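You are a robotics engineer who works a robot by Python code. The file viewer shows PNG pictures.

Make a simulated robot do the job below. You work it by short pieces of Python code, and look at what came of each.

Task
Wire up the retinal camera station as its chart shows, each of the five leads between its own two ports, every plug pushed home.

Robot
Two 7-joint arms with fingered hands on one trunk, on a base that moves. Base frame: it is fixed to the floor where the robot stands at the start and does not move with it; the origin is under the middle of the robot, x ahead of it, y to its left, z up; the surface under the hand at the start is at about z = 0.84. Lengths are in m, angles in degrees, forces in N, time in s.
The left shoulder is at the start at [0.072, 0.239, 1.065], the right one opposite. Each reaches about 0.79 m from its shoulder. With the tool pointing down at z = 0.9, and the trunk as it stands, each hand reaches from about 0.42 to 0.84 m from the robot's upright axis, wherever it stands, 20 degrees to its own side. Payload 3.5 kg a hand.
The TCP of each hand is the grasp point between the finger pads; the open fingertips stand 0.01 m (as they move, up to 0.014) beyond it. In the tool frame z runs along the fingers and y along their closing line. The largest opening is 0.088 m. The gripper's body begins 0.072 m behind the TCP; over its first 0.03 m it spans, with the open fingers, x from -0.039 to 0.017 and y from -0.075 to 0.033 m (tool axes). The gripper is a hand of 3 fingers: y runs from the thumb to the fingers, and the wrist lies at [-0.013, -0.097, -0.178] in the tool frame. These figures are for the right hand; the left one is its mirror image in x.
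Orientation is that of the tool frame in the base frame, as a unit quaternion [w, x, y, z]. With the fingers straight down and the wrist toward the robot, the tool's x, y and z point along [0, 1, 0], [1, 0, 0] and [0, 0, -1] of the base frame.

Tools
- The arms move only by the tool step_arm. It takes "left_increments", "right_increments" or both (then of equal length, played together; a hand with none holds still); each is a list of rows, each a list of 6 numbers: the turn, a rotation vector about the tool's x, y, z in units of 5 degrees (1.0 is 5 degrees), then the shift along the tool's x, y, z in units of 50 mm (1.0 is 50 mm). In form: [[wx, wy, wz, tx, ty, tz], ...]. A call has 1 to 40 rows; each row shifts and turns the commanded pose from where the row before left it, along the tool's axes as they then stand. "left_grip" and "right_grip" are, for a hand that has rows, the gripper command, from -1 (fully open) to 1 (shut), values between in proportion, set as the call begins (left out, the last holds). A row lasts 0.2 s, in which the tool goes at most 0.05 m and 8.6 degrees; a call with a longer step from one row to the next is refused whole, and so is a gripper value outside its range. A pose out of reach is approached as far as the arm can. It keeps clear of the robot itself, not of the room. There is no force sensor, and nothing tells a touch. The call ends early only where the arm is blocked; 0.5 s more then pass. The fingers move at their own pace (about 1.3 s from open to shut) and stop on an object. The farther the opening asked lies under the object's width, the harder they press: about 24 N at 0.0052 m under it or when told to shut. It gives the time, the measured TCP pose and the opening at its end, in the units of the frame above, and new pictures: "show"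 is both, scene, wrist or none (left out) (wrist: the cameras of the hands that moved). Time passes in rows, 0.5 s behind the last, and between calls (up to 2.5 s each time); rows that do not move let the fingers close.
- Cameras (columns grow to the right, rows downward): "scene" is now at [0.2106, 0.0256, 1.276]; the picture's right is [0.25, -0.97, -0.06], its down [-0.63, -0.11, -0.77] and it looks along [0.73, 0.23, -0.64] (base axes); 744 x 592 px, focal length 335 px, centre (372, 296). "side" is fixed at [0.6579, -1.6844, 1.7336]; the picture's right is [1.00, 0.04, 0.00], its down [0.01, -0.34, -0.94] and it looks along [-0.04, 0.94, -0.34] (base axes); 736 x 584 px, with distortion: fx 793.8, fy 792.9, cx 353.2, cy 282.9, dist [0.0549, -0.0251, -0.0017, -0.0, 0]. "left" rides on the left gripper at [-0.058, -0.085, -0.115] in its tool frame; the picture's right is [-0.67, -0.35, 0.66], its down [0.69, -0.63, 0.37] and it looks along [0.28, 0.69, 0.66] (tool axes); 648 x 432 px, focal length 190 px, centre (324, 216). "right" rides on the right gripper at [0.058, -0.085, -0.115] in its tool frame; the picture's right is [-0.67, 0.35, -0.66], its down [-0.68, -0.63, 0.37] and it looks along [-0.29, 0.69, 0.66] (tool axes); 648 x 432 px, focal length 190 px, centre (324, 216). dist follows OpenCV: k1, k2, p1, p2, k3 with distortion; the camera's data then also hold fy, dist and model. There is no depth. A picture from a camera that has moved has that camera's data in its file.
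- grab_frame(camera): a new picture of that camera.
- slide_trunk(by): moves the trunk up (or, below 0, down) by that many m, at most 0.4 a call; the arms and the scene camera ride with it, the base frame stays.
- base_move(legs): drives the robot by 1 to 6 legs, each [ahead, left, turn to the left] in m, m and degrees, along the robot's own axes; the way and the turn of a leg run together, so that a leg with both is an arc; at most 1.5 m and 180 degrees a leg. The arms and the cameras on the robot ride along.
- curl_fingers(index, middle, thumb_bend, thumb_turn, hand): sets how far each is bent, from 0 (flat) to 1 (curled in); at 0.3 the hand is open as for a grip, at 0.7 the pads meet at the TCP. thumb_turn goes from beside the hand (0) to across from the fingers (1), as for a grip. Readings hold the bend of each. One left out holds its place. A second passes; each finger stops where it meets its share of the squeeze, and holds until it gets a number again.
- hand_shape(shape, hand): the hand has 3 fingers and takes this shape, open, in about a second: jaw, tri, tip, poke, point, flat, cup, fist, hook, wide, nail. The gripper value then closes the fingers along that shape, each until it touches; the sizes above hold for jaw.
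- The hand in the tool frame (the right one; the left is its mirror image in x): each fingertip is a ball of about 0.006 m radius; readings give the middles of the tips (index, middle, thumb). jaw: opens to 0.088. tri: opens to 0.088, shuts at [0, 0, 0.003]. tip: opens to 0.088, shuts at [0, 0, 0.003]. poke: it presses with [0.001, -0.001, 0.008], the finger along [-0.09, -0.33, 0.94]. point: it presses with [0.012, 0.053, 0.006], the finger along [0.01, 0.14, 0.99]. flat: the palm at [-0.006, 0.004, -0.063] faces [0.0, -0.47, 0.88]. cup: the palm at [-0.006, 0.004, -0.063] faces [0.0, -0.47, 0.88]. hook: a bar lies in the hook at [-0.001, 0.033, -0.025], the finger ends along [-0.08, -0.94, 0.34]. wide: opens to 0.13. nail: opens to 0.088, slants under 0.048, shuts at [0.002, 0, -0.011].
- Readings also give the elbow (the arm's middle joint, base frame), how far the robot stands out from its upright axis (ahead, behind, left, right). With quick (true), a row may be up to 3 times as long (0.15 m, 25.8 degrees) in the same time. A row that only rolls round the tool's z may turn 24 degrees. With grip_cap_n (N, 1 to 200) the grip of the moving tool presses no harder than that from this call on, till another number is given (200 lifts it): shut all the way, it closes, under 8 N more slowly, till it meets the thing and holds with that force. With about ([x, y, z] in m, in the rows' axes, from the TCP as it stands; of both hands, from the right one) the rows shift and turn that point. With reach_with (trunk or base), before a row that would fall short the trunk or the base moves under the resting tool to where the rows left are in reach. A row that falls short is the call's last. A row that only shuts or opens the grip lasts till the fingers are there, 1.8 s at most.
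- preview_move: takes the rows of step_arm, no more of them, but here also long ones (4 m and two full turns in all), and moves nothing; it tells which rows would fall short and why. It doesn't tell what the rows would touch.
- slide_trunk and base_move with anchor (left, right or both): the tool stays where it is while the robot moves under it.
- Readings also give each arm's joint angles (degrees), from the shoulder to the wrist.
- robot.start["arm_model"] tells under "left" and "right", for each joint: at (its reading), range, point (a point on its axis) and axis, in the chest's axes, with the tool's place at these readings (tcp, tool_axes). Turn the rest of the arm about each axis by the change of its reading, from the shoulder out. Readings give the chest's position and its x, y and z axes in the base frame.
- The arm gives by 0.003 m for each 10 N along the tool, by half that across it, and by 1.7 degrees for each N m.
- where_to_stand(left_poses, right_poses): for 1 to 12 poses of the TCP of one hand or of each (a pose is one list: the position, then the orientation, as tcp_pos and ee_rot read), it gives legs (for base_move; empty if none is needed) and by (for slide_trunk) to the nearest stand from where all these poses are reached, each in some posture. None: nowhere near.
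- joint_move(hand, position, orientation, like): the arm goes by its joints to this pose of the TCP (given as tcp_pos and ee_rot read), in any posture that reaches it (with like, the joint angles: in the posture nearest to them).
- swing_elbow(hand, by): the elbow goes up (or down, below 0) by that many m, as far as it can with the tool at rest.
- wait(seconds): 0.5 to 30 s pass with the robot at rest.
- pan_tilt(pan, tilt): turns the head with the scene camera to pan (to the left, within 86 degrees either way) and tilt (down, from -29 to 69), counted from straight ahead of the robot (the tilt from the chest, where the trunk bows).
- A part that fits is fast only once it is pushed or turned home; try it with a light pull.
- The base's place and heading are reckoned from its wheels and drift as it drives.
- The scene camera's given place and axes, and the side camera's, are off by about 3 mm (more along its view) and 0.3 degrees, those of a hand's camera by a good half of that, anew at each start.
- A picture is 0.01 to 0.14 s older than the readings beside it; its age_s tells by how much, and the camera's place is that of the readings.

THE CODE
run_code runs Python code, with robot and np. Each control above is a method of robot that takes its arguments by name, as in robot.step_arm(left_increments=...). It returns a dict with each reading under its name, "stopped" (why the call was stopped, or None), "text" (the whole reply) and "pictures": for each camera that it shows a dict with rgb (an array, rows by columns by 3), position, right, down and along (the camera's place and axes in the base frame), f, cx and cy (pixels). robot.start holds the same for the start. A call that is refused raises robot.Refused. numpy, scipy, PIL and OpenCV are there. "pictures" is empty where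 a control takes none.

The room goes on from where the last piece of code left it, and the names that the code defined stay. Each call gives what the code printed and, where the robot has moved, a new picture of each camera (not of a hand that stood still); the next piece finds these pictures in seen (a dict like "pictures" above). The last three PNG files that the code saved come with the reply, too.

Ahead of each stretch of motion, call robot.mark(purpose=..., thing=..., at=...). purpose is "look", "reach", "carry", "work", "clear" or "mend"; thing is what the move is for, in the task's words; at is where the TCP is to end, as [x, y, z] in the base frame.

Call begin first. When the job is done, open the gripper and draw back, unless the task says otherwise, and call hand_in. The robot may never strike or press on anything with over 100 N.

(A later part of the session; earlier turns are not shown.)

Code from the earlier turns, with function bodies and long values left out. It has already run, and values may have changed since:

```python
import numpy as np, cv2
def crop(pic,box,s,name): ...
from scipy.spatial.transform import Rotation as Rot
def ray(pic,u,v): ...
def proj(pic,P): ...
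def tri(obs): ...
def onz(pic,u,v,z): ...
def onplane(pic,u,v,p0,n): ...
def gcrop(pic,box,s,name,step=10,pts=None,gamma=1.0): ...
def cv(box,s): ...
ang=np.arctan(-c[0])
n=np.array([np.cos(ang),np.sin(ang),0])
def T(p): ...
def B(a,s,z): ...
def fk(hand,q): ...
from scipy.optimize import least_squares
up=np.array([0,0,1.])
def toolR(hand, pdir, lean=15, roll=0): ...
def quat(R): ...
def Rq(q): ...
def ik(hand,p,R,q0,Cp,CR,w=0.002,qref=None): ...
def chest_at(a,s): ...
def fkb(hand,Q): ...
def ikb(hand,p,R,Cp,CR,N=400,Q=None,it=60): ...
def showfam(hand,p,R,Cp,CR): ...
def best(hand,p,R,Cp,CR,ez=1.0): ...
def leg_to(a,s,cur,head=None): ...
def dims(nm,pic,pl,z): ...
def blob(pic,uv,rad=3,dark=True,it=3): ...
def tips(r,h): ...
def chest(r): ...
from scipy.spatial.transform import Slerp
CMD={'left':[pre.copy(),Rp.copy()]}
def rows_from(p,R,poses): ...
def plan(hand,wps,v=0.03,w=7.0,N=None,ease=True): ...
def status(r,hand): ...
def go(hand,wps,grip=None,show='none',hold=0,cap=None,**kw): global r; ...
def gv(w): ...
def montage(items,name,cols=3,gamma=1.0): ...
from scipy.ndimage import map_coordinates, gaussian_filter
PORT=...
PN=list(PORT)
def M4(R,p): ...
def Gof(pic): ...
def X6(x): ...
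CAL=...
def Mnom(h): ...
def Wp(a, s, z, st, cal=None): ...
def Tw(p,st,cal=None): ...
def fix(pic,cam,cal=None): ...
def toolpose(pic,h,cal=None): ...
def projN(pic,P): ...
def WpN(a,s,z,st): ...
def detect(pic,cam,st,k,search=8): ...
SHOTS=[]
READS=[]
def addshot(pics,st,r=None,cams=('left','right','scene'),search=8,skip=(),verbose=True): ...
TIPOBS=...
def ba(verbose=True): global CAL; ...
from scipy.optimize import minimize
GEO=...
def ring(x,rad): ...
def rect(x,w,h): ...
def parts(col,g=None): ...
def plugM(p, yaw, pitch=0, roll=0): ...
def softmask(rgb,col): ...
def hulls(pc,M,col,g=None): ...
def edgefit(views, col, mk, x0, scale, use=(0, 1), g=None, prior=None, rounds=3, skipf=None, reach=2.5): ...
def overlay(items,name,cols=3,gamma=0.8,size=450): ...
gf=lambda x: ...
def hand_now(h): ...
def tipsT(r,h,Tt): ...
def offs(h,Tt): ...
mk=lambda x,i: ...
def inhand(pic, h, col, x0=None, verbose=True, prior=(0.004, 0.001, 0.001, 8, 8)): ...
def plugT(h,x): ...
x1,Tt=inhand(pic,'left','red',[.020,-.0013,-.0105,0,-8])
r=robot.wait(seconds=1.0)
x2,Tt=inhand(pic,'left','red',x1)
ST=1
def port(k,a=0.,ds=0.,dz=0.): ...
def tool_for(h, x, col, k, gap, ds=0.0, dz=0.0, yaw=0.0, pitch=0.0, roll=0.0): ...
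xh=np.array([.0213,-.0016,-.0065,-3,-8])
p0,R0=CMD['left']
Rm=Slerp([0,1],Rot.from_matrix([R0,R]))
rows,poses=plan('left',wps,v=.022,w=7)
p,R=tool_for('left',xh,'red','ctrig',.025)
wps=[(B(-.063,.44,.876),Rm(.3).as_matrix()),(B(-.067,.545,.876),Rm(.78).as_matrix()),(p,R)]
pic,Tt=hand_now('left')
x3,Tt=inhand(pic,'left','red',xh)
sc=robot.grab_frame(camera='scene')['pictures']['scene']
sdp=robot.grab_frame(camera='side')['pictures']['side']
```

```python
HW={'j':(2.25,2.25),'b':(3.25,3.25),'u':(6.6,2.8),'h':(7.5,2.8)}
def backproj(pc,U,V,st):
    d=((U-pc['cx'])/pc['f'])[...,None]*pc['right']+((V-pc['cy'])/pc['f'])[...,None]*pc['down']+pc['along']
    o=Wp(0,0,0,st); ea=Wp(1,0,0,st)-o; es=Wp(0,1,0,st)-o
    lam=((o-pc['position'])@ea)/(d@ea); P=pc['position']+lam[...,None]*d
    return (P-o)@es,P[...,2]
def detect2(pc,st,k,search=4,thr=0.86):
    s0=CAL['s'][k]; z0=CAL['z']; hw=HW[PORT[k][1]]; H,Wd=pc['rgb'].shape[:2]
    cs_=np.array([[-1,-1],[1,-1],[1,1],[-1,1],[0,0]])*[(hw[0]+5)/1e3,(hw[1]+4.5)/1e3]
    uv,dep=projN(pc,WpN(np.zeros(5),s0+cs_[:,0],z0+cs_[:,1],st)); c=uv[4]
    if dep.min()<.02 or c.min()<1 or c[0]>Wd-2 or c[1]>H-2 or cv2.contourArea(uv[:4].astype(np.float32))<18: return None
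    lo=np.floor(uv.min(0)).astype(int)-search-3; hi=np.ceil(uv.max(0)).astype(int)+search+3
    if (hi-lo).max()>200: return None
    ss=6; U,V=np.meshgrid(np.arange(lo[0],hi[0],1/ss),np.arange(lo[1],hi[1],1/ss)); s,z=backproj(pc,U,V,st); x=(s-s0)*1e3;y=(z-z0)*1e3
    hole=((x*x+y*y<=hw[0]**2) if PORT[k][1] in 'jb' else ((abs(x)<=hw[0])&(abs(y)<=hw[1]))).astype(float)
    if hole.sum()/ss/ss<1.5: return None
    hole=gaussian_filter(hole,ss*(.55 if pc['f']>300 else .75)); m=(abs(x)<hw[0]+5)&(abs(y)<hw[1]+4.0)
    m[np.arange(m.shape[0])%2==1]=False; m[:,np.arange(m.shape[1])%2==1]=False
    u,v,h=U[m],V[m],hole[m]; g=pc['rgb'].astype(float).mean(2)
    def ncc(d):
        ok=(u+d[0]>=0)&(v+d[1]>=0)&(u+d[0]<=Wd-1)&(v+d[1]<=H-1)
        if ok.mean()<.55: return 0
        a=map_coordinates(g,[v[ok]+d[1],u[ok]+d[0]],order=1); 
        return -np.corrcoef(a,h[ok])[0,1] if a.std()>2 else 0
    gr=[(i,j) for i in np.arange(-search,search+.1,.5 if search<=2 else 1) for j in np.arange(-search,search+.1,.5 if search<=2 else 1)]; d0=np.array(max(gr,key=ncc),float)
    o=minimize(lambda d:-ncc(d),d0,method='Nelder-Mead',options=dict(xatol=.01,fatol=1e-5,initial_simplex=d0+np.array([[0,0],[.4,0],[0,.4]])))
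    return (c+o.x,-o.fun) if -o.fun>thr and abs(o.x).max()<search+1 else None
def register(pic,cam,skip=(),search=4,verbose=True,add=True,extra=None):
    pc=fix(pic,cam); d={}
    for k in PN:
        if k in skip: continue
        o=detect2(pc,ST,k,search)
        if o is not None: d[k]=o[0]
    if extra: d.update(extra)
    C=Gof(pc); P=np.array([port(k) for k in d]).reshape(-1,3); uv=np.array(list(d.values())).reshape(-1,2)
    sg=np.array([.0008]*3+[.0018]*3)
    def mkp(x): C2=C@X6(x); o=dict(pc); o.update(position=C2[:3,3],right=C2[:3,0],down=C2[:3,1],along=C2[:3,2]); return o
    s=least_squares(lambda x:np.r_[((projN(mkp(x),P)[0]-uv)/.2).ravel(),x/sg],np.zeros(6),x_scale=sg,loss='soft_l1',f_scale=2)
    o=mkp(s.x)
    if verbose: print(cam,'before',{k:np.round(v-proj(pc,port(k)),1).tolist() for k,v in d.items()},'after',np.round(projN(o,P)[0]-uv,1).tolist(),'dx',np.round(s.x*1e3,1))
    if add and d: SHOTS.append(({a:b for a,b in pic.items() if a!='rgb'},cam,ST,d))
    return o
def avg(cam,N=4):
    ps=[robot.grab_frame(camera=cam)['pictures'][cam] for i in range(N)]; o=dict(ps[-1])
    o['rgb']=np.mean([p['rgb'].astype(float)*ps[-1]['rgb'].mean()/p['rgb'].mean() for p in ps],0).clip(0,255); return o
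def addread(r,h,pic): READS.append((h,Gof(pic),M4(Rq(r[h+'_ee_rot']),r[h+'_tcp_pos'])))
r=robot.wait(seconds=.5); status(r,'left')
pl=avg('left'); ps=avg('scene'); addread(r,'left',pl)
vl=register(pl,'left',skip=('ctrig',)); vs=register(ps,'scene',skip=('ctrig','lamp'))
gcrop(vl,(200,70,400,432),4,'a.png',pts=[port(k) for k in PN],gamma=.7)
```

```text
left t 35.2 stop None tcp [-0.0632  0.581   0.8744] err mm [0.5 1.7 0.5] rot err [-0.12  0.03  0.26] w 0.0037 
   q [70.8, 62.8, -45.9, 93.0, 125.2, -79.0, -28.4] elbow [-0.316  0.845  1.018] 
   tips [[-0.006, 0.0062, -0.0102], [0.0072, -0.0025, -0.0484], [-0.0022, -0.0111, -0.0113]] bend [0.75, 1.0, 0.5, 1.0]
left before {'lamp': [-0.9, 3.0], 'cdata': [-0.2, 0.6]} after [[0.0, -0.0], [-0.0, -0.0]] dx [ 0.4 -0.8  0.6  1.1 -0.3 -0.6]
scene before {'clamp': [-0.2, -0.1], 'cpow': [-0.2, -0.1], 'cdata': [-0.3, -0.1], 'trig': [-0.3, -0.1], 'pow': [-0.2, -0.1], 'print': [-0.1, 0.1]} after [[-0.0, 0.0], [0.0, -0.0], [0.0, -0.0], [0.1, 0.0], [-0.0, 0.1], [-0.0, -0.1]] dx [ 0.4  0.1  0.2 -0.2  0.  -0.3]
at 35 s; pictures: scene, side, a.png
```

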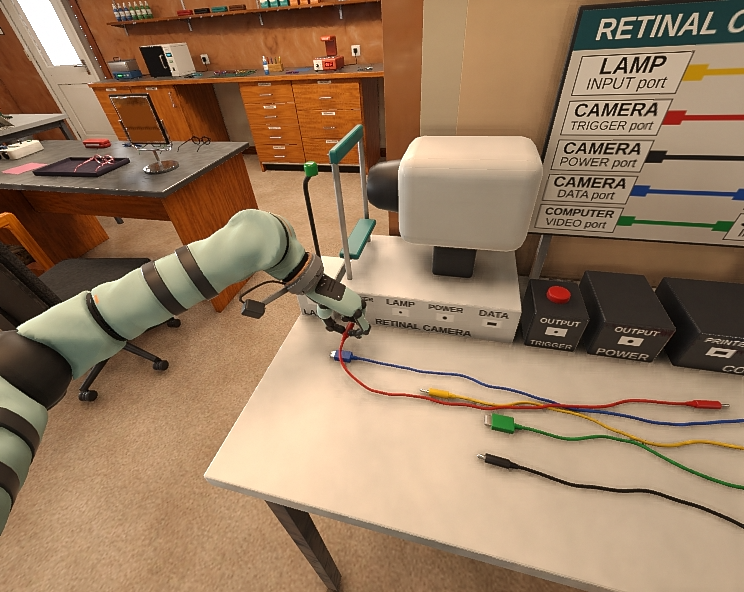

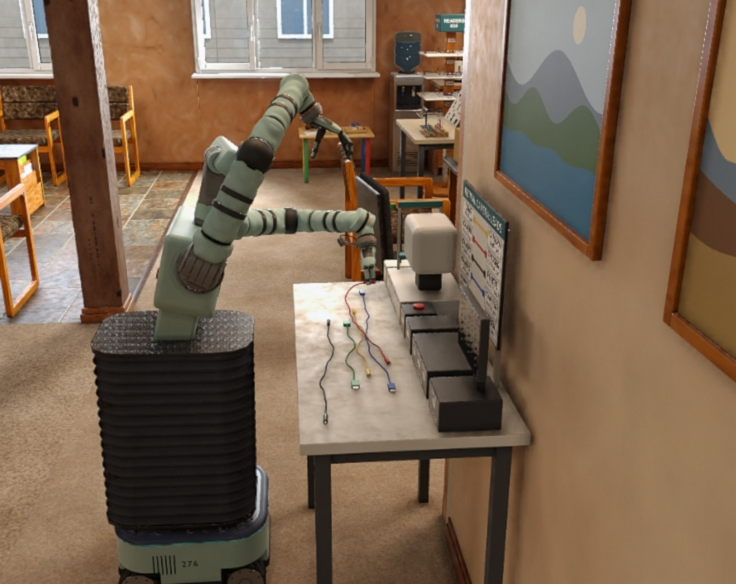

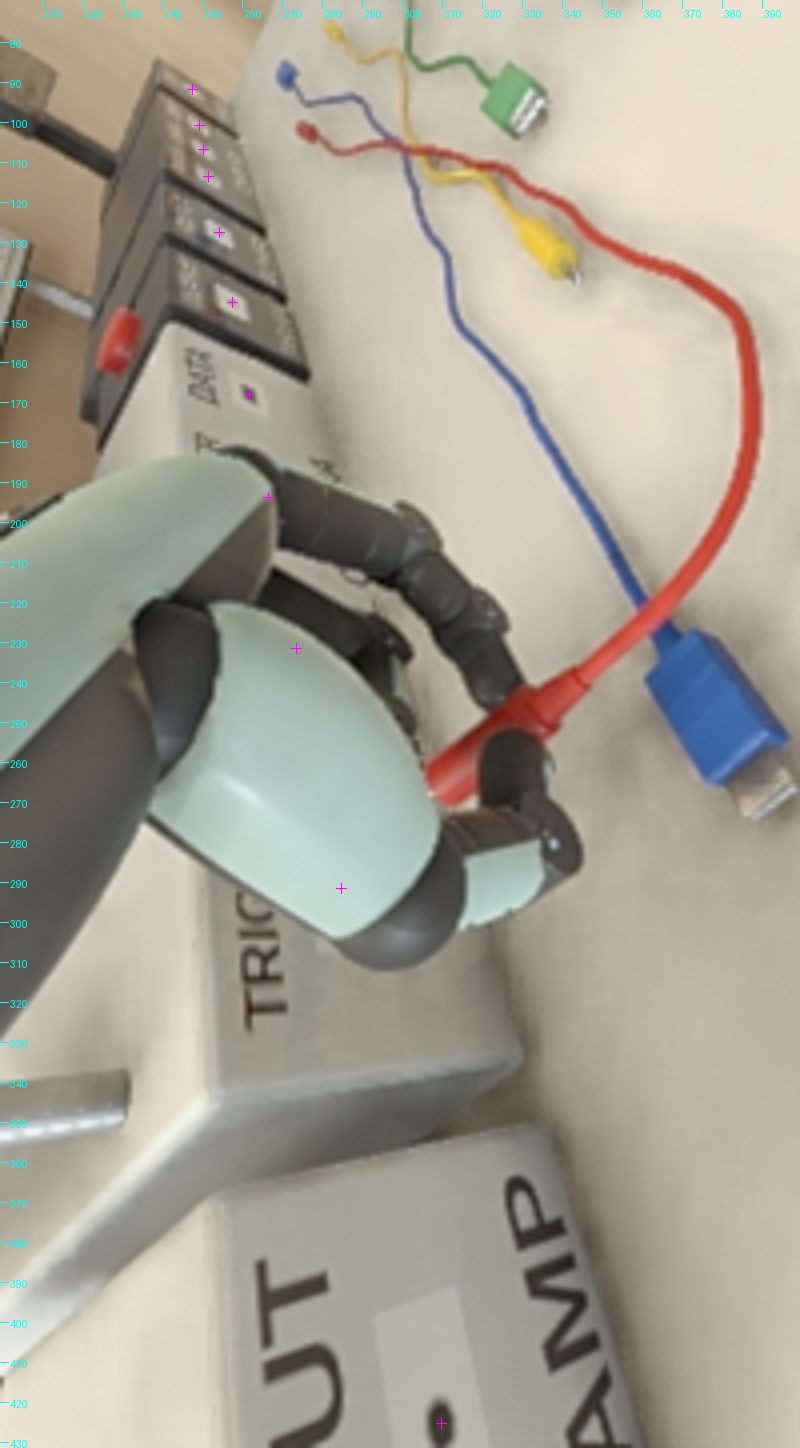

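```python
def ba(verbose=True):
    global CAL
    sts=[k for k in CAL['st'] if k!=0]
    def unpack(x):
        c={'E':{'left':x[0:6],'right':x[6:12],'scene':x[12:18]},'dM':{'left':x[18:24],'right':x[24:30]},'z':x[30],'s':dict(zip(PN,x[31:42])),'st':{0:np.array([x[42],0,x[43]])}}
        for i,k in enumerate(sts): c['st'][k]=x[44+3*i:47+3*i]
        return c
    x0=np.r_[CAL['E']['left'],CAL['E']['right'],CAL['E']['scene'],CAL['dM']['left'],CAL['dM']['right'],CAL['z'],[CAL['s'][k] for k in PN],CAL['st'][0][[0,2]],np.ravel([CAL['st'][k] for k in sts])]
    SH=[s for s in SHOTS if s[3]]; Gs=[Gof(s[0]) for s in SH]; Mn={h:Mnom(h) for h in ('left','right')}
    def pr_(pic,C,P): p=(P-C[:3,3])@C[:3,:3]; return (np.array([pic['cx'],pic['cy']])+pic['f']*p[:,:2]/p[:,2:]).ravel()
    Wh=[];UV=[]
    for (pic,cam,st,d),G in zip(SH,Gs):
        C=G@X6(CAL['E'][cam]); P=np.array([Wp(0,CAL['s'][k],CAL['z'],st) for k in d]); sg=[.0006]*3+[.0012]*3
        J=np.array([pr_(pic,C@X6(np.eye(6)[i]*sg[i]),P)-pr_(pic,C,P) for i in range(6)]).T
        Wh.append(np.linalg.inv(np.linalg.cholesky(J@J.T+np.eye(len(J))*(0.35 if (st==0 and cam!='scene') else 0.15)**2))); UV.append(np.ravel(list(d.values())))
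    def res(x,split=False):
        c=unpack(x); o=[];o2=[];o3=[]; E={k:X6(v) for k,v in c['E'].items()}; Mg={h:Mn[h]@X6(c['dM'][h]) for h in Mn}
        PP={st:{k:Wp(0,c['s'][k],c['z'],st,c) for k in PN} for st in c['st']}
        for (pic,cam,st,d),G,Wm,uv in zip(SH,Gs,Wh,UV): o.append(Wm@(pr_(pic,G@E[cam],np.array([PP[st][k] for k in d]))-uv))
        for h,f,uv in TIPOBS:
            p=np.linalg.inv(Mg[h]@E[h])@np.r_[f,1]; o2.append((np.array([324,216])+190*p[:2]/p[2]-uv)/0.8)
        if READS:
            Dm=np.array([np.linalg.inv(Tt)@G@np.linalg.inv(Mg[h]) for h,G,Tt in READS]); o3=np.c_[Dm[:,:3,3]/.0008,Rot.from_matrix(Dm[:,:3,:3]).as_rotvec()/.002]
        pr=np.r_[x[0:12]/np.tile([.002,.002,.0025,.004,.004,.003],2),x[12:18]/[.003,.003,.004,.005,.005,.005],x[18:30]/np.tile([.001]*3+[.005]*3,2)]
        if split: return np.concatenate(o),o2,o3
        return np.r_[np.concatenate(o),np.ravel(o2),np.ravel(o3),pr]
    s=least_squares(res,x0,x_scale=1e-3,loss='soft_l1',f_scale=2.5); CAL=unpack(s.x)
    o,o2,o3=res(s.x,True); sd_=np.sqrt(np.diag(np.linalg.inv(s.jac.T@s.jac)))
    if verbose:
        print('rms ports',np.sqrt(np.mean(np.square(o))).round(2),'tips',np.round(np.array(o2)*.8,1).tolist(),'reads',np.sqrt(np.mean(np.square(o3),0)).round(2))
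        for i,k in enumerate(['left','right','scene']): print('E',k,np.round(CAL['E'][k]*1000,1),'+-',np.round(sd_[6*i:6*i+6]*1000,1))
        print('dM',{k:np.round(v*1000,1).tolist() for k,v in CAL['dM'].items()},'z',round(CAL['z'],4),round(sd_[30],4)); print({k:round(float(v),4) for k,v in CAL['s'].items()},{k:np.round(v,4).tolist() for k,v in CAL['st'].items()})
ba()
vl=register(pl,'left',skip=('ctrig',),add=False); vs=register(ps,'scene',skip=('ctrig','lamp'),add=False)
def worldM(col,k,x):
    # x: pin tip (a, ds, dz) from port k, yaw, pitch[, roll]
    M=plugM(np.zeros(3),np.degrees(CAL['st'][ST][2])+x[3],x[4],x[5] if len(x)>5 else 0); M[:3,3]=port(k,*x[:3])-GEO[col]['pin']*M[:3,0]; return M
def worldx(col,k,M):
    tip=Tw(M[:3,3]+GEO[col]['pin']*M[:3,0],ST)-[0,CAL['s'][k],CAL['z']]; e=Rot.from_matrix(M[:3,:3]).as_euler('ZYX',degrees=True)
    return np.r_[tip,e[0]-np.degrees(ang+CAL['st'][ST][2]),-e[1],e[2]]
def fitplug(views,col,k,M0,prior=(.003,.003,.003,8,8,4),**kw):
    x0=worldx(col,k,M0); m=5 if GEO[col]['k']=='r' else 6
    x=edgefit(views,col,lambda x,i:worldM(col,k,x),x0[:m],([.001]*3+[1,1,1])[:m],prior=prior[:m],**kw)
    print('   tip mm',np.round(x[:3]*1e3,1),'yaw,pitch,roll',np.round(x[3:],1)); return worldM(col,k,x),x
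def toolreg(v,h): return Gof(v)@np.linalg.inv(Mnom(h)@X6(CAL['dM'][h])@X6(CAL['E'][h]))
M,xw=fitplug([vl,vs],'red','ctrig',toolreg(vl,'left')@plugT('left',x3),rounds=4)
Mh=np.linalg.inv(toolreg(vl,'left'))@M; print(np.round(Mh[:3,3]-.02*Mh[:3,0],4),np.round(Mh[:3,0],3))
overlay([(vl,M,'red',36),(vs,M,'red',20,[port('ctrig')])],'a.png',size=720,gamma=.55)
```

```text
rms ports 0.4 tips [[-1.1, -0.1], [-0.0, -0.6], [0.2, -0.6], [2.1, 0.7], [0.8, -0.4], [-0.5, -0.0]] reads [0.88 1.07 0.87 0.52 0.89 0.54]
E left [ 3.2 -1.7  3.2 -1.2 -0.3  0.7] +- [0.5 0.5 0.7 1.5 1.  1.2]
E right [ 1.7  0.1 -1.4 -2.7 -1.6 -1.2] +- [0.9 0.9 1.6 2.5 2.5 1.8]
E scene [ 0.9  1.1  3.8  0.5 -1.4 -1.6] +- [0.9 2.  1.  3.3 1.5 1.5]
dM {'left': [-0.7, 0.1, 0.4, -0.3, -0.3, 0.0], 'right': [-0.1, -0.6, 0.3, 0.8, 0.8, -0.1]} z 0.8802 0.0007
{'lamp': 0.669, 'ctrig': 0.5848, 'clamp': 0.5107, 'cpow': 0.4365, 'cdata': 0.3625, 'trig': 0.2683, 'pow': 0.168, 'print': 0.0577, 'ccam': -0.0126, 'video': -0.0828, 'screen': -0.2135} {0: [-0.0018, 0.0, 0.0034], 1: [-0.0039, -0.0035, 0.0039]}
left before {'lamp': [-0.0, 0.7], 'cdata': [-0.2, 0.1]} after [[-0.0, -0.0], [0.0, 0.0]] dx [ 0.  -0.1  0.2  0.1  0.4  0.3]
scene before {'clamp': [-0.1, -0.1], 'cpow': [-0.1, -0.1], 'cdata': [-0.1, -0.1], 'trig': [-0.1, -0.1], 'pow': [-0.1, -0.2], 'print': [-0.2, -0.1]} after [[0.0, 0.0], [0.0, -0.0], [0.0, -0.0], [0.0, -0.0], [-0.0, 0.0], [-0.0, -0.0]] dx [ 0.1  0.1  0.1 -0.2  0.2  0.1]
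edges [61, 20] med 0.14 x [-2.7200e-02 -3.0000e-04  1.8000e-03 -5.3452e+00  5.5839e+00] sd [3.000e-04 3.000e-04 4.000e-04 4.073e-01 6.047e-01]
   tip mm [-27.2  -0.3   1.8] yaw,pitch,roll [-5.3  5.6]
[-0.0023 -0.0015 -0.0052] [0.989 0.144 0.045]
at 35 s; pictures: a.png
```

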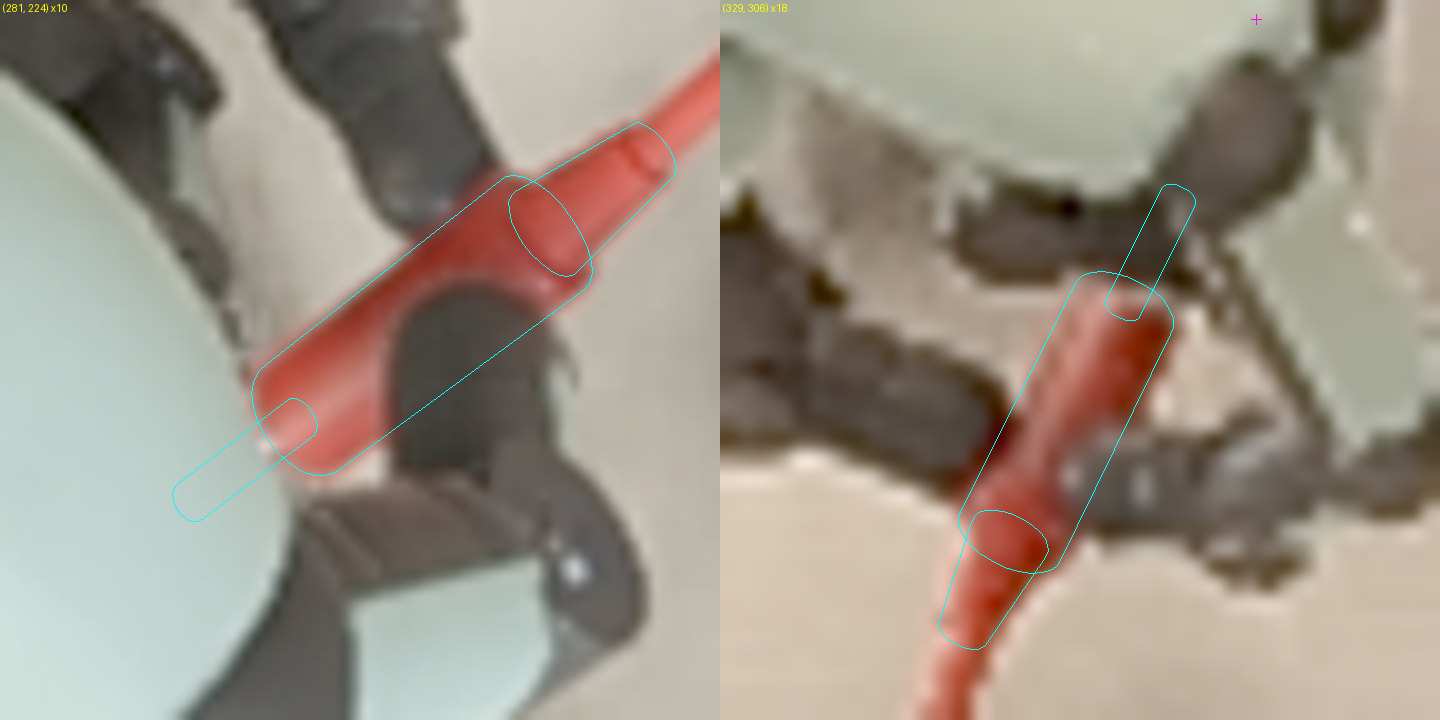

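```python
def cmdM(h): return M4(CMD[h][1],CMD[h][0])
def move_plug(h,Mnow,Mgoal):
    Tn=Mgoal@np.linalg.inv(Mnow)@cmdM(h); return Tn[:3,3],Tn[:3,:3]
def look(h,col,k,Mpred,skip=(),show=True,name='a.png',extra_views=(),**kw):
    global vl,vs
    pl=avg(h,3); ps=avg('scene',3); addread(r,h,pl)
    vl=register(pl,h,skip=(k,)+tuple(skip),search=3); vs=register(ps,'scene',skip=(k,)+tuple(skip),search=2,verbose=False)
    views=[vl,vs]+[register(avg(c,3),c,skip=(k,)+tuple(skip),search=3) for c in extra_views]
    M,xw=fitplug(views,col,k,Mpred,rounds=4,**kw)
    Mh=np.linalg.inv(toolreg(vl,h))@M; print('   in hand: front',np.round(Mh[:3,3]*1e3,1),'axis',np.round(Mh[:3,0],3))
    if show: overlay([(vl,M,col,36),(vs,M,col,20,[port(k)])]+[(v,M,col,30,[port(k)]) for v in views[2:]],name,size=720 if not extra_views else 480,gamma=.55)
    return M,xw
Mg=worldM('red','ctrig',[-.003,0,0,-3,3])
robot.mark(purpose='carry',thing='red lead, left plug to CAMERA TRIGGER port',at=move_plug('left',M,Mg)[0].tolist())
go('left',[move_plug('left',M,Mg)],N=4)
M,xw=look('left','red','ctrig',Mg)
```

```text
left t 36.3 stop None tcp [-0.0398  0.5772  0.8747] err mm [-0.1 -1.3  1.1] rot err [-0.35 -0.28  0.53] w 0.0038 
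   q [74.5, 58.8, -47.6, 84.5, 127.3, -82.3, -27.5] elbow [-0.299  0.826  1.02 ] 
   tips [[-0.0062, 0.0056, -0.0108], [0.0072, -0.0025, -0.0484], [-0.0043, -0.0112, -0.0112]] bend [0.75, 1.0, 0.5, 1.0]
left before {'lamp': [-0.4, -2.6], 'cpow': [-0.1, -0.6], 'cdata': [-0.1, -0.5]} after [[0.0, 0.0], [0.0, -0.0], [-0.0, 0.0]] dx [ 0.2  0.7 -0.5 -0.8  0.2 -0.1]
edges [59, 18] med 0.13 x [-4.5000e-03 -4.0000e-04 -1.0000e-04 -2.7510e-01  2.0695e+00] sd [3.000e-04 3.000e-04 4.000e-04 4.428e-01 6.308e-01]
   tip mm [-4.5 -0.4 -0.1] yaw,pitch,roll [-0.3  2.1]
   in hand: front [16.6  0.1 -3.9] axis [0.994 0.095 0.057]
at 36 s; pictures: scene, left, side, a.png
```

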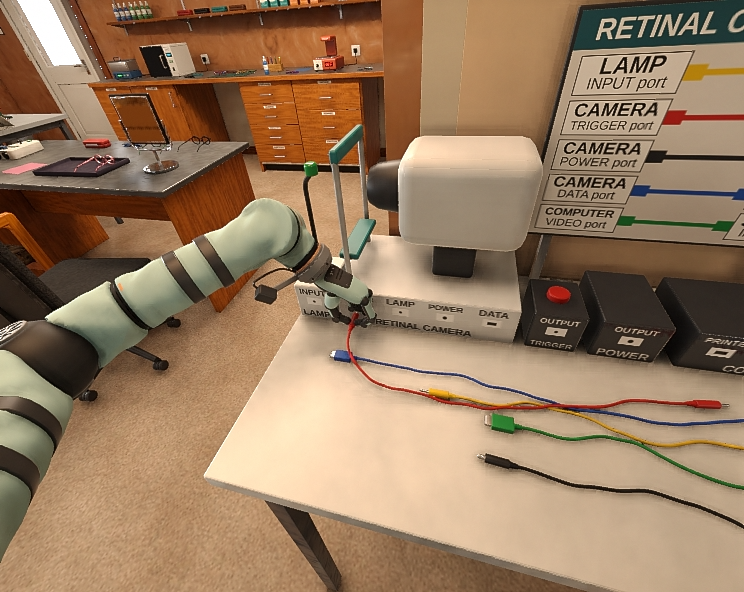

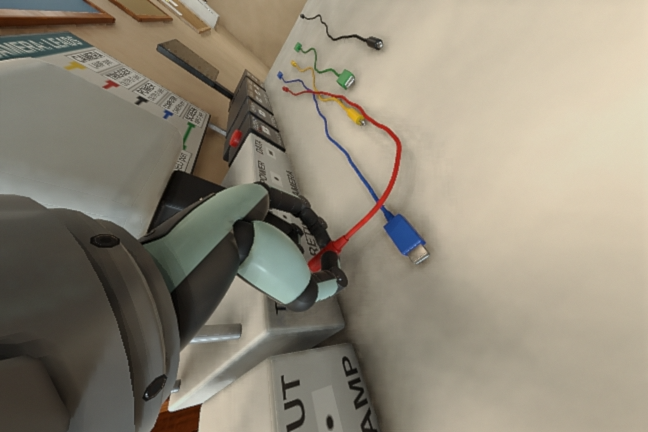

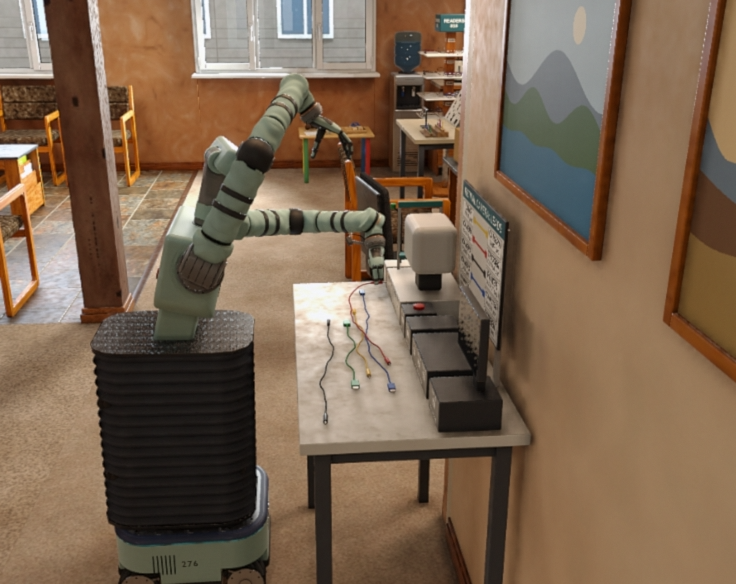

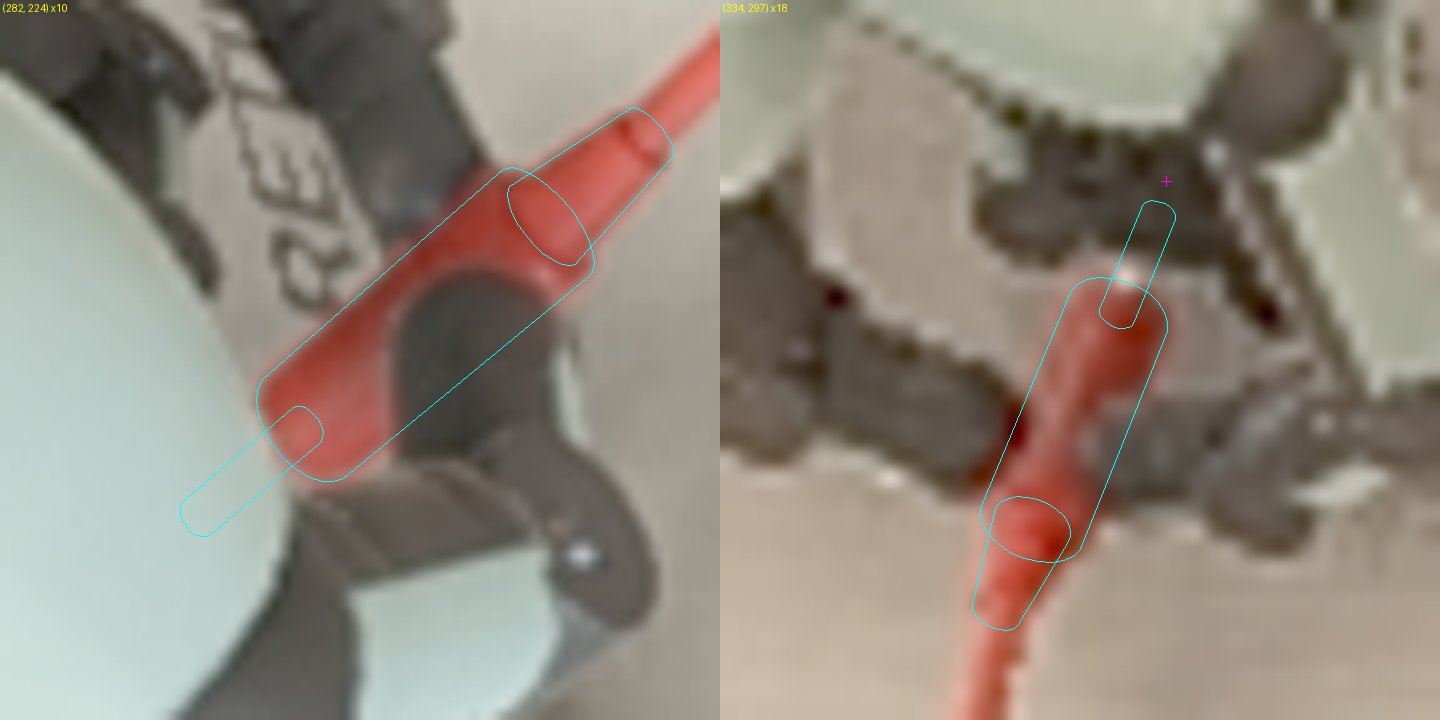

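```python
robot.mark(purpose='work',thing='red lead, left plug into CAMERA TRIGGER port',at=(CMD['left'][0]+.0185*n).tolist())
Mg=worldM('red','ctrig',[.005,0,0,xw[3],xw[4]])
go('left',[move_plug('left',M,Mg)],N=3)
M,xw=look('left','red','ctrig',Mg)
gcrop(avg('side'),(355,235,415,305),14,'b.png',gamma=0.7)
```

```text
left t 37.5 stop None tcp [-0.0303  0.5788  0.8742] err mm [-0.1 -0.1  0.5] rot err [-0.36 -0.17  0.41] w 0.0038 
   q [75.3, 57.4, -47.7, 81.5, 127.5, -83.2, -28.7] elbow [-0.293  0.817  1.018] 
   tips [[-0.0062, 0.0056, -0.0108], [0.0072, -0.0025, -0.0484], [-0.0043, -0.0112, -0.0112]] bend [0.75, 1.0, 0.5, 1.0]
left before {'lamp': [-1.2, -3.6], 'cpow': [-0.4, -0.6], 'cdata': [-0.4, -0.5]} after [[-0.0, 0.0], [0.0, -0.0], [0.0, 0.0]] dx [ 0.5  0.8 -0.8 -0.9  0.8  0.3]
edges [62, 19] med 0.17 x [ 3.400e-03 -1.000e-04  5.000e-04 -2.554e-01  4.535e+00] sd [3.000e-04 2.000e-04 3.000e-04 4.149e-01 5.952e-01]
   tip mm [ 3.4 -0.1  0.5] yaw,pitch,roll [-0.3  4.5]
   in hand: front [16.1  0.3 -4.4] axis [0.995 0.095 0.016]
at 37 s; pictures: scene, left, side, a.png, b.png
```

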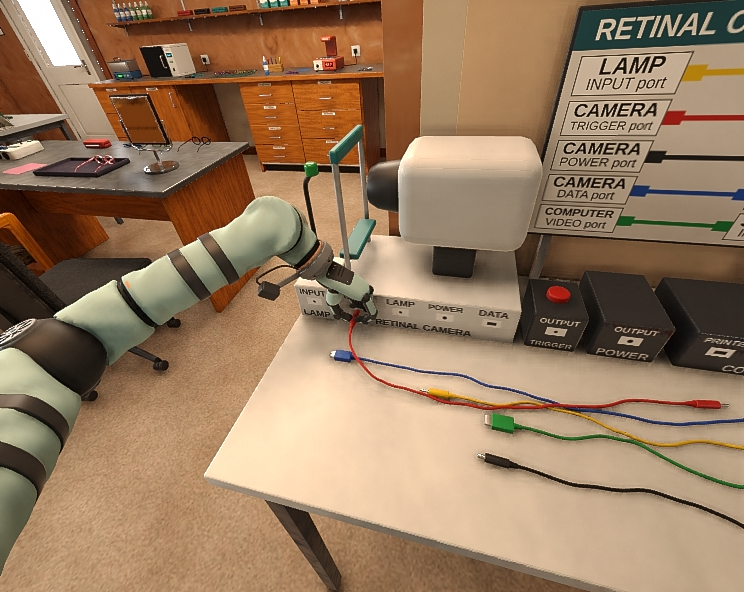

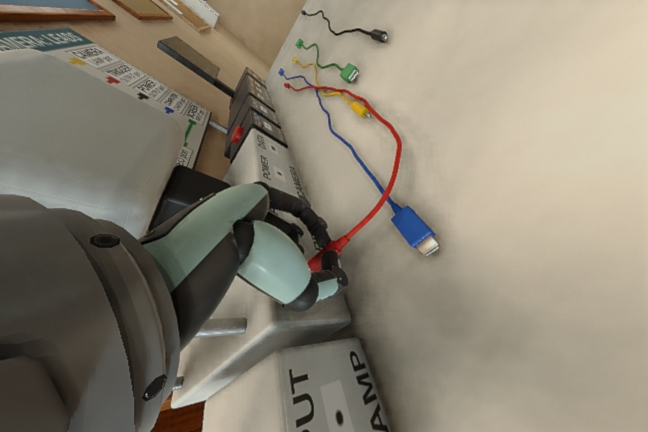

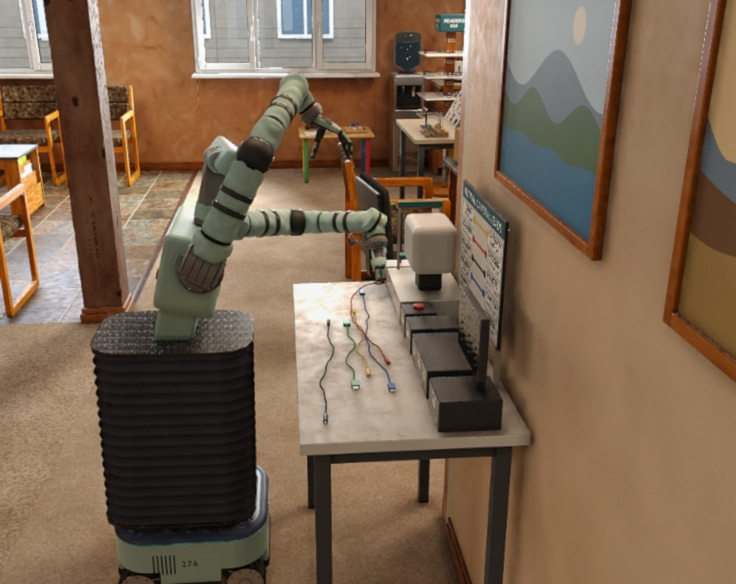

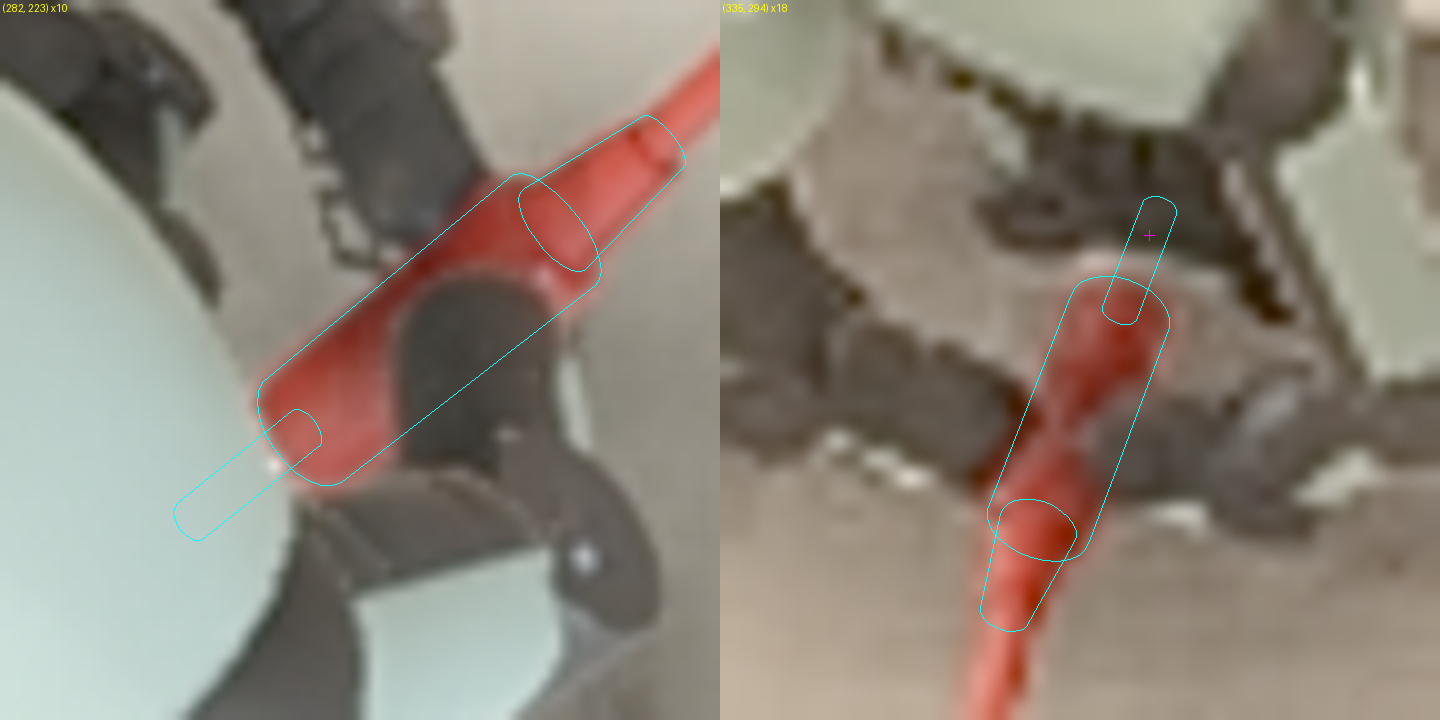

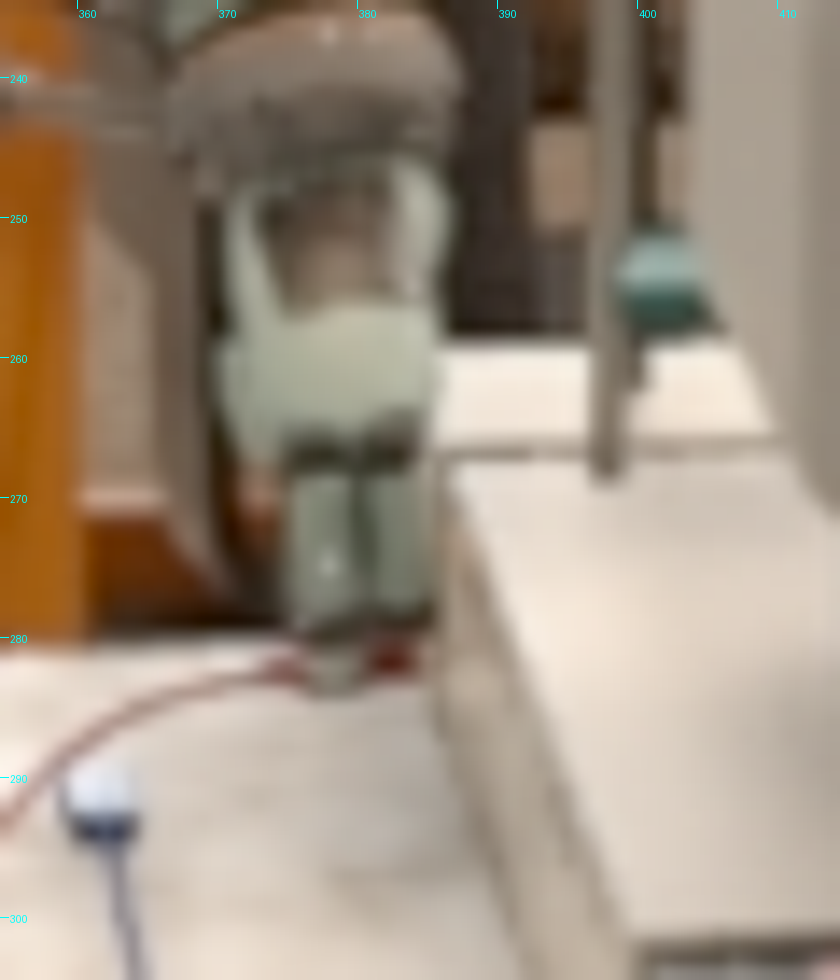

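```python
def nudge(h,da=0,ds=0,dz=0,lean=0,yaw=0,piv=None):
    # shift along the station axes; lean back / turn left about the pinch
    p,R=CMD[h]; sg=1 if h=='left' else -1; c=p+R@np.array([-.003*sg,0,-.005]) if piv is None else piv
    ea=port('trig',1)-port('trig'); es=np.cross(up,ea)
    Q=(Rot.from_rotvec(up*np.radians(yaw))*Rot.from_rotvec(-es*np.radians(lean))).as_matrix()
    return c+Q@(p-c)+da*ea+ds*es+dz*up,Q@R
go('left',[nudge('left',.007,0,.002,lean=1.5)],N=3)
M,xw=look('left','red','ctrig',worldM('red','ctrig',[.010,0,0,0,1]))
```

```text
left t 38.4 stop None tcp [-0.0249  0.5769  0.8759] err mm [-1.9 -2.1  0.1] rot err [-0.07  0.09  0.31] w 0.003 
   q [75.6, 56.9, -47.5, 81.0, 126.0, -82.5, -29.5] elbow [-0.29   0.819  1.02 ] 
   tips [[-0.0048, 0.0057, -0.0096], [0.0072, -0.0025, -0.0484], [-0.0047, -0.0108, -0.0113]] bend [0.75, 1.0, 0.5, 1.0]
left before {'lamp': [-1.7, -3.4], 'cpow': [-0.7, -0.5], 'cdata': [-0.6, -0.4]} after [[-0.0, 0.0], [0.1, -0.0], [0.0, 0.0]] dx [ 0.7  0.7 -0.8 -0.7  1.3  0.6]
edges [58, 16] med 0.19 x [7.9000e-03 2.0000e-04 1.1000e-03 1.0707e+00 2.7978e+00] sd [3.000e-04 3.000e-04 4.000e-04 5.489e-01 7.329e-01]
   tip mm [7.9 0.2 1.1] yaw,pitch,roll [1.1 2.8]
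   in hand: front [14.2 -0.5 -3. ] axis [0.995 0.073 0.074]
at 38 s; pictures: scene, left, side, a.png
```

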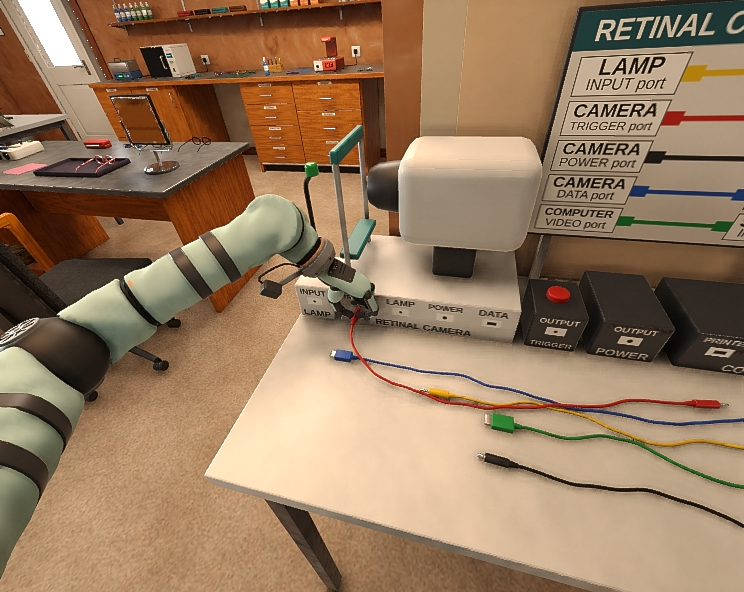

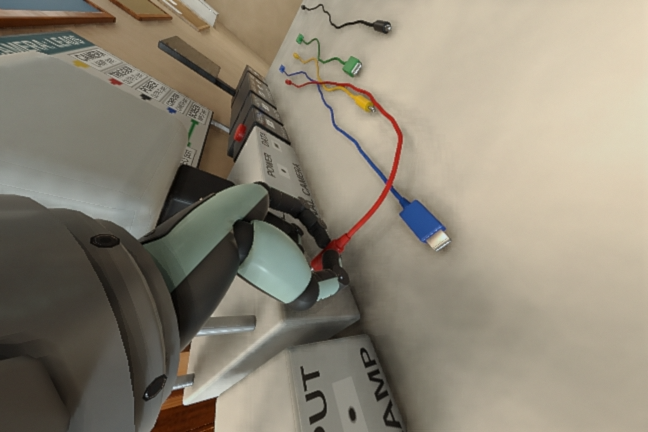

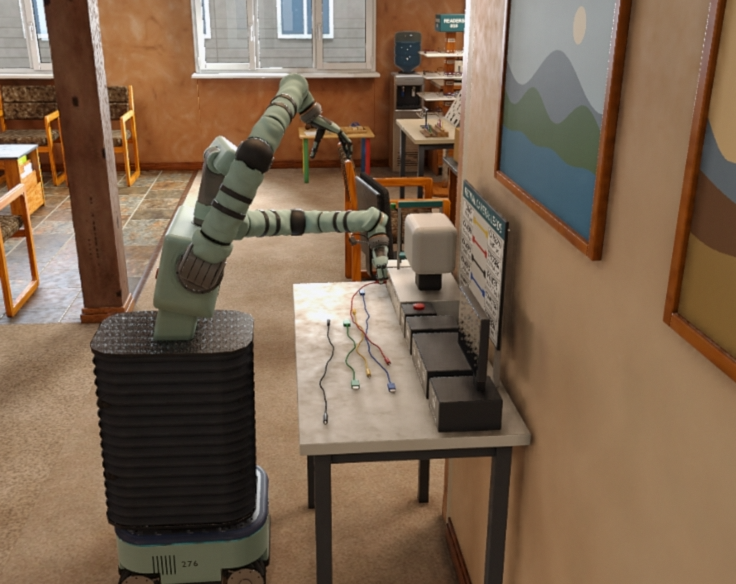

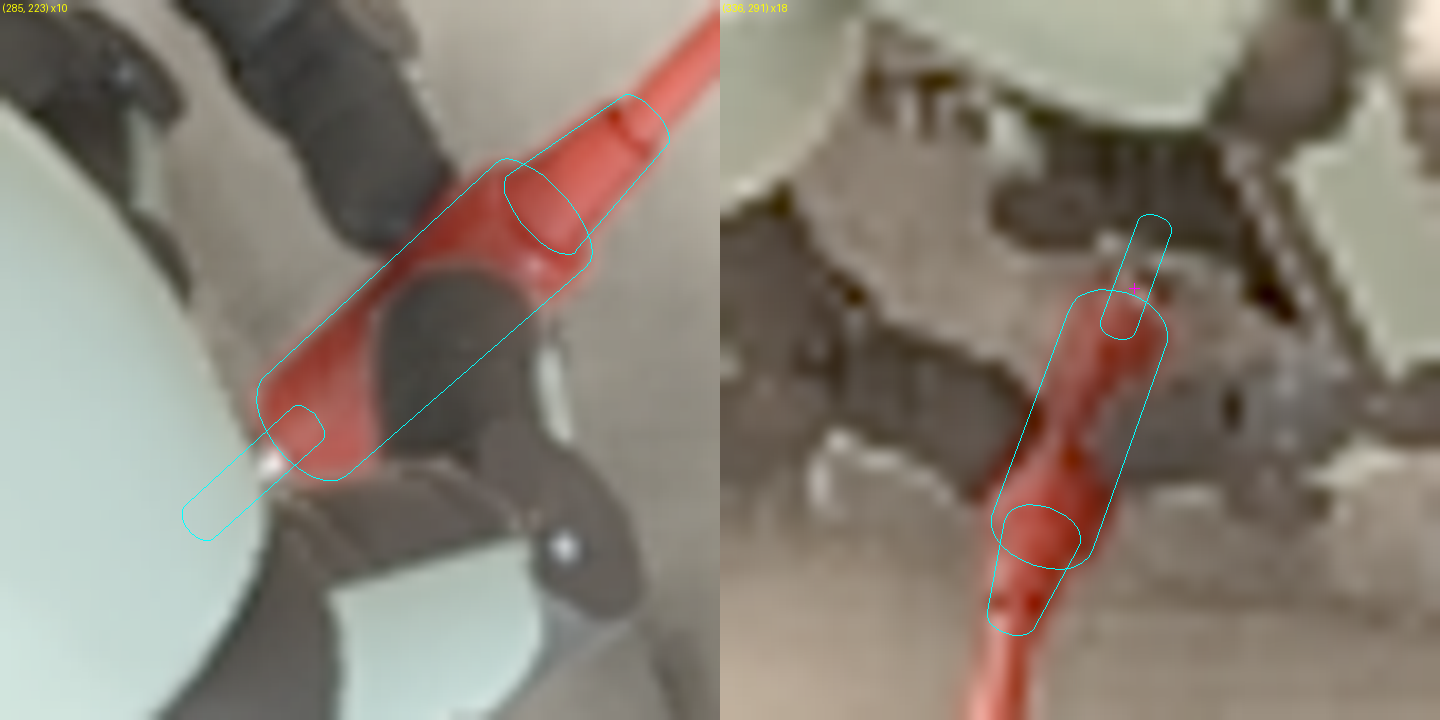

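```python
rows,poses=plan('left',[nudge('left',.0075,0.0005,-.0007,lean=3)],N=3)
r=robot.step_arm(left_increments=[[0.]*6]*2+rows,left_grip=1,grip_cap_n=24); CMD['left']=list(poses[-1]); status(r,'left')
M,xw=look('left','red','ctrig',worldM('red','ctrig',[.012,0,0.0005,0,1]),prior=(.005,.003,.003,8,8))
gcrop(avg('side'),(355,235,415,305),14,'b.png',gamma=0.7)
```

```text
left t 39.9 stop None tcp [-0.017   0.5778  0.8804] err mm [-1.7 -1.7  5.1] rot err [-0.35  0.16  0.15] w 0.0 
   q [74.9, 56.8, -46.3, 81.1, 123.8, -80.5, -31.6] elbow [-0.293  0.819  1.016] 
   tips [[-0.0032, 0.0001, -0.0122], [0.007, -0.0037, -0.0489], [-0.0049, -0.0064, -0.0131]] bend [0.78, 1.0, 0.53, 1.0]
left before {'cpow': [0.3, -0.9], 'cdata': [0.2, -0.8]} after [[-0.0, 0.1], [0.0, -0.0]] dx [-0.3  0.8  0.1 -1.  -0.3 -0.2]
edges [62, 17] med 0.21 x [ 7.7000e-03  4.0000e-04 -6.0000e-04  2.9165e+00  3.6171e+00] sd [5.0000e-04 6.0000e-04 8.0000e-04 8.2650e-01 1.1546e+00]
   tip mm [ 7.7  0.4 -0.6] yaw,pitch,roll [2.9 3.6]
   in hand: front [ 6.1 -0.3  1.1] axis [0.993 0.042 0.114]
at 40 s; pictures: scene, left, side, a.png, b.png
```

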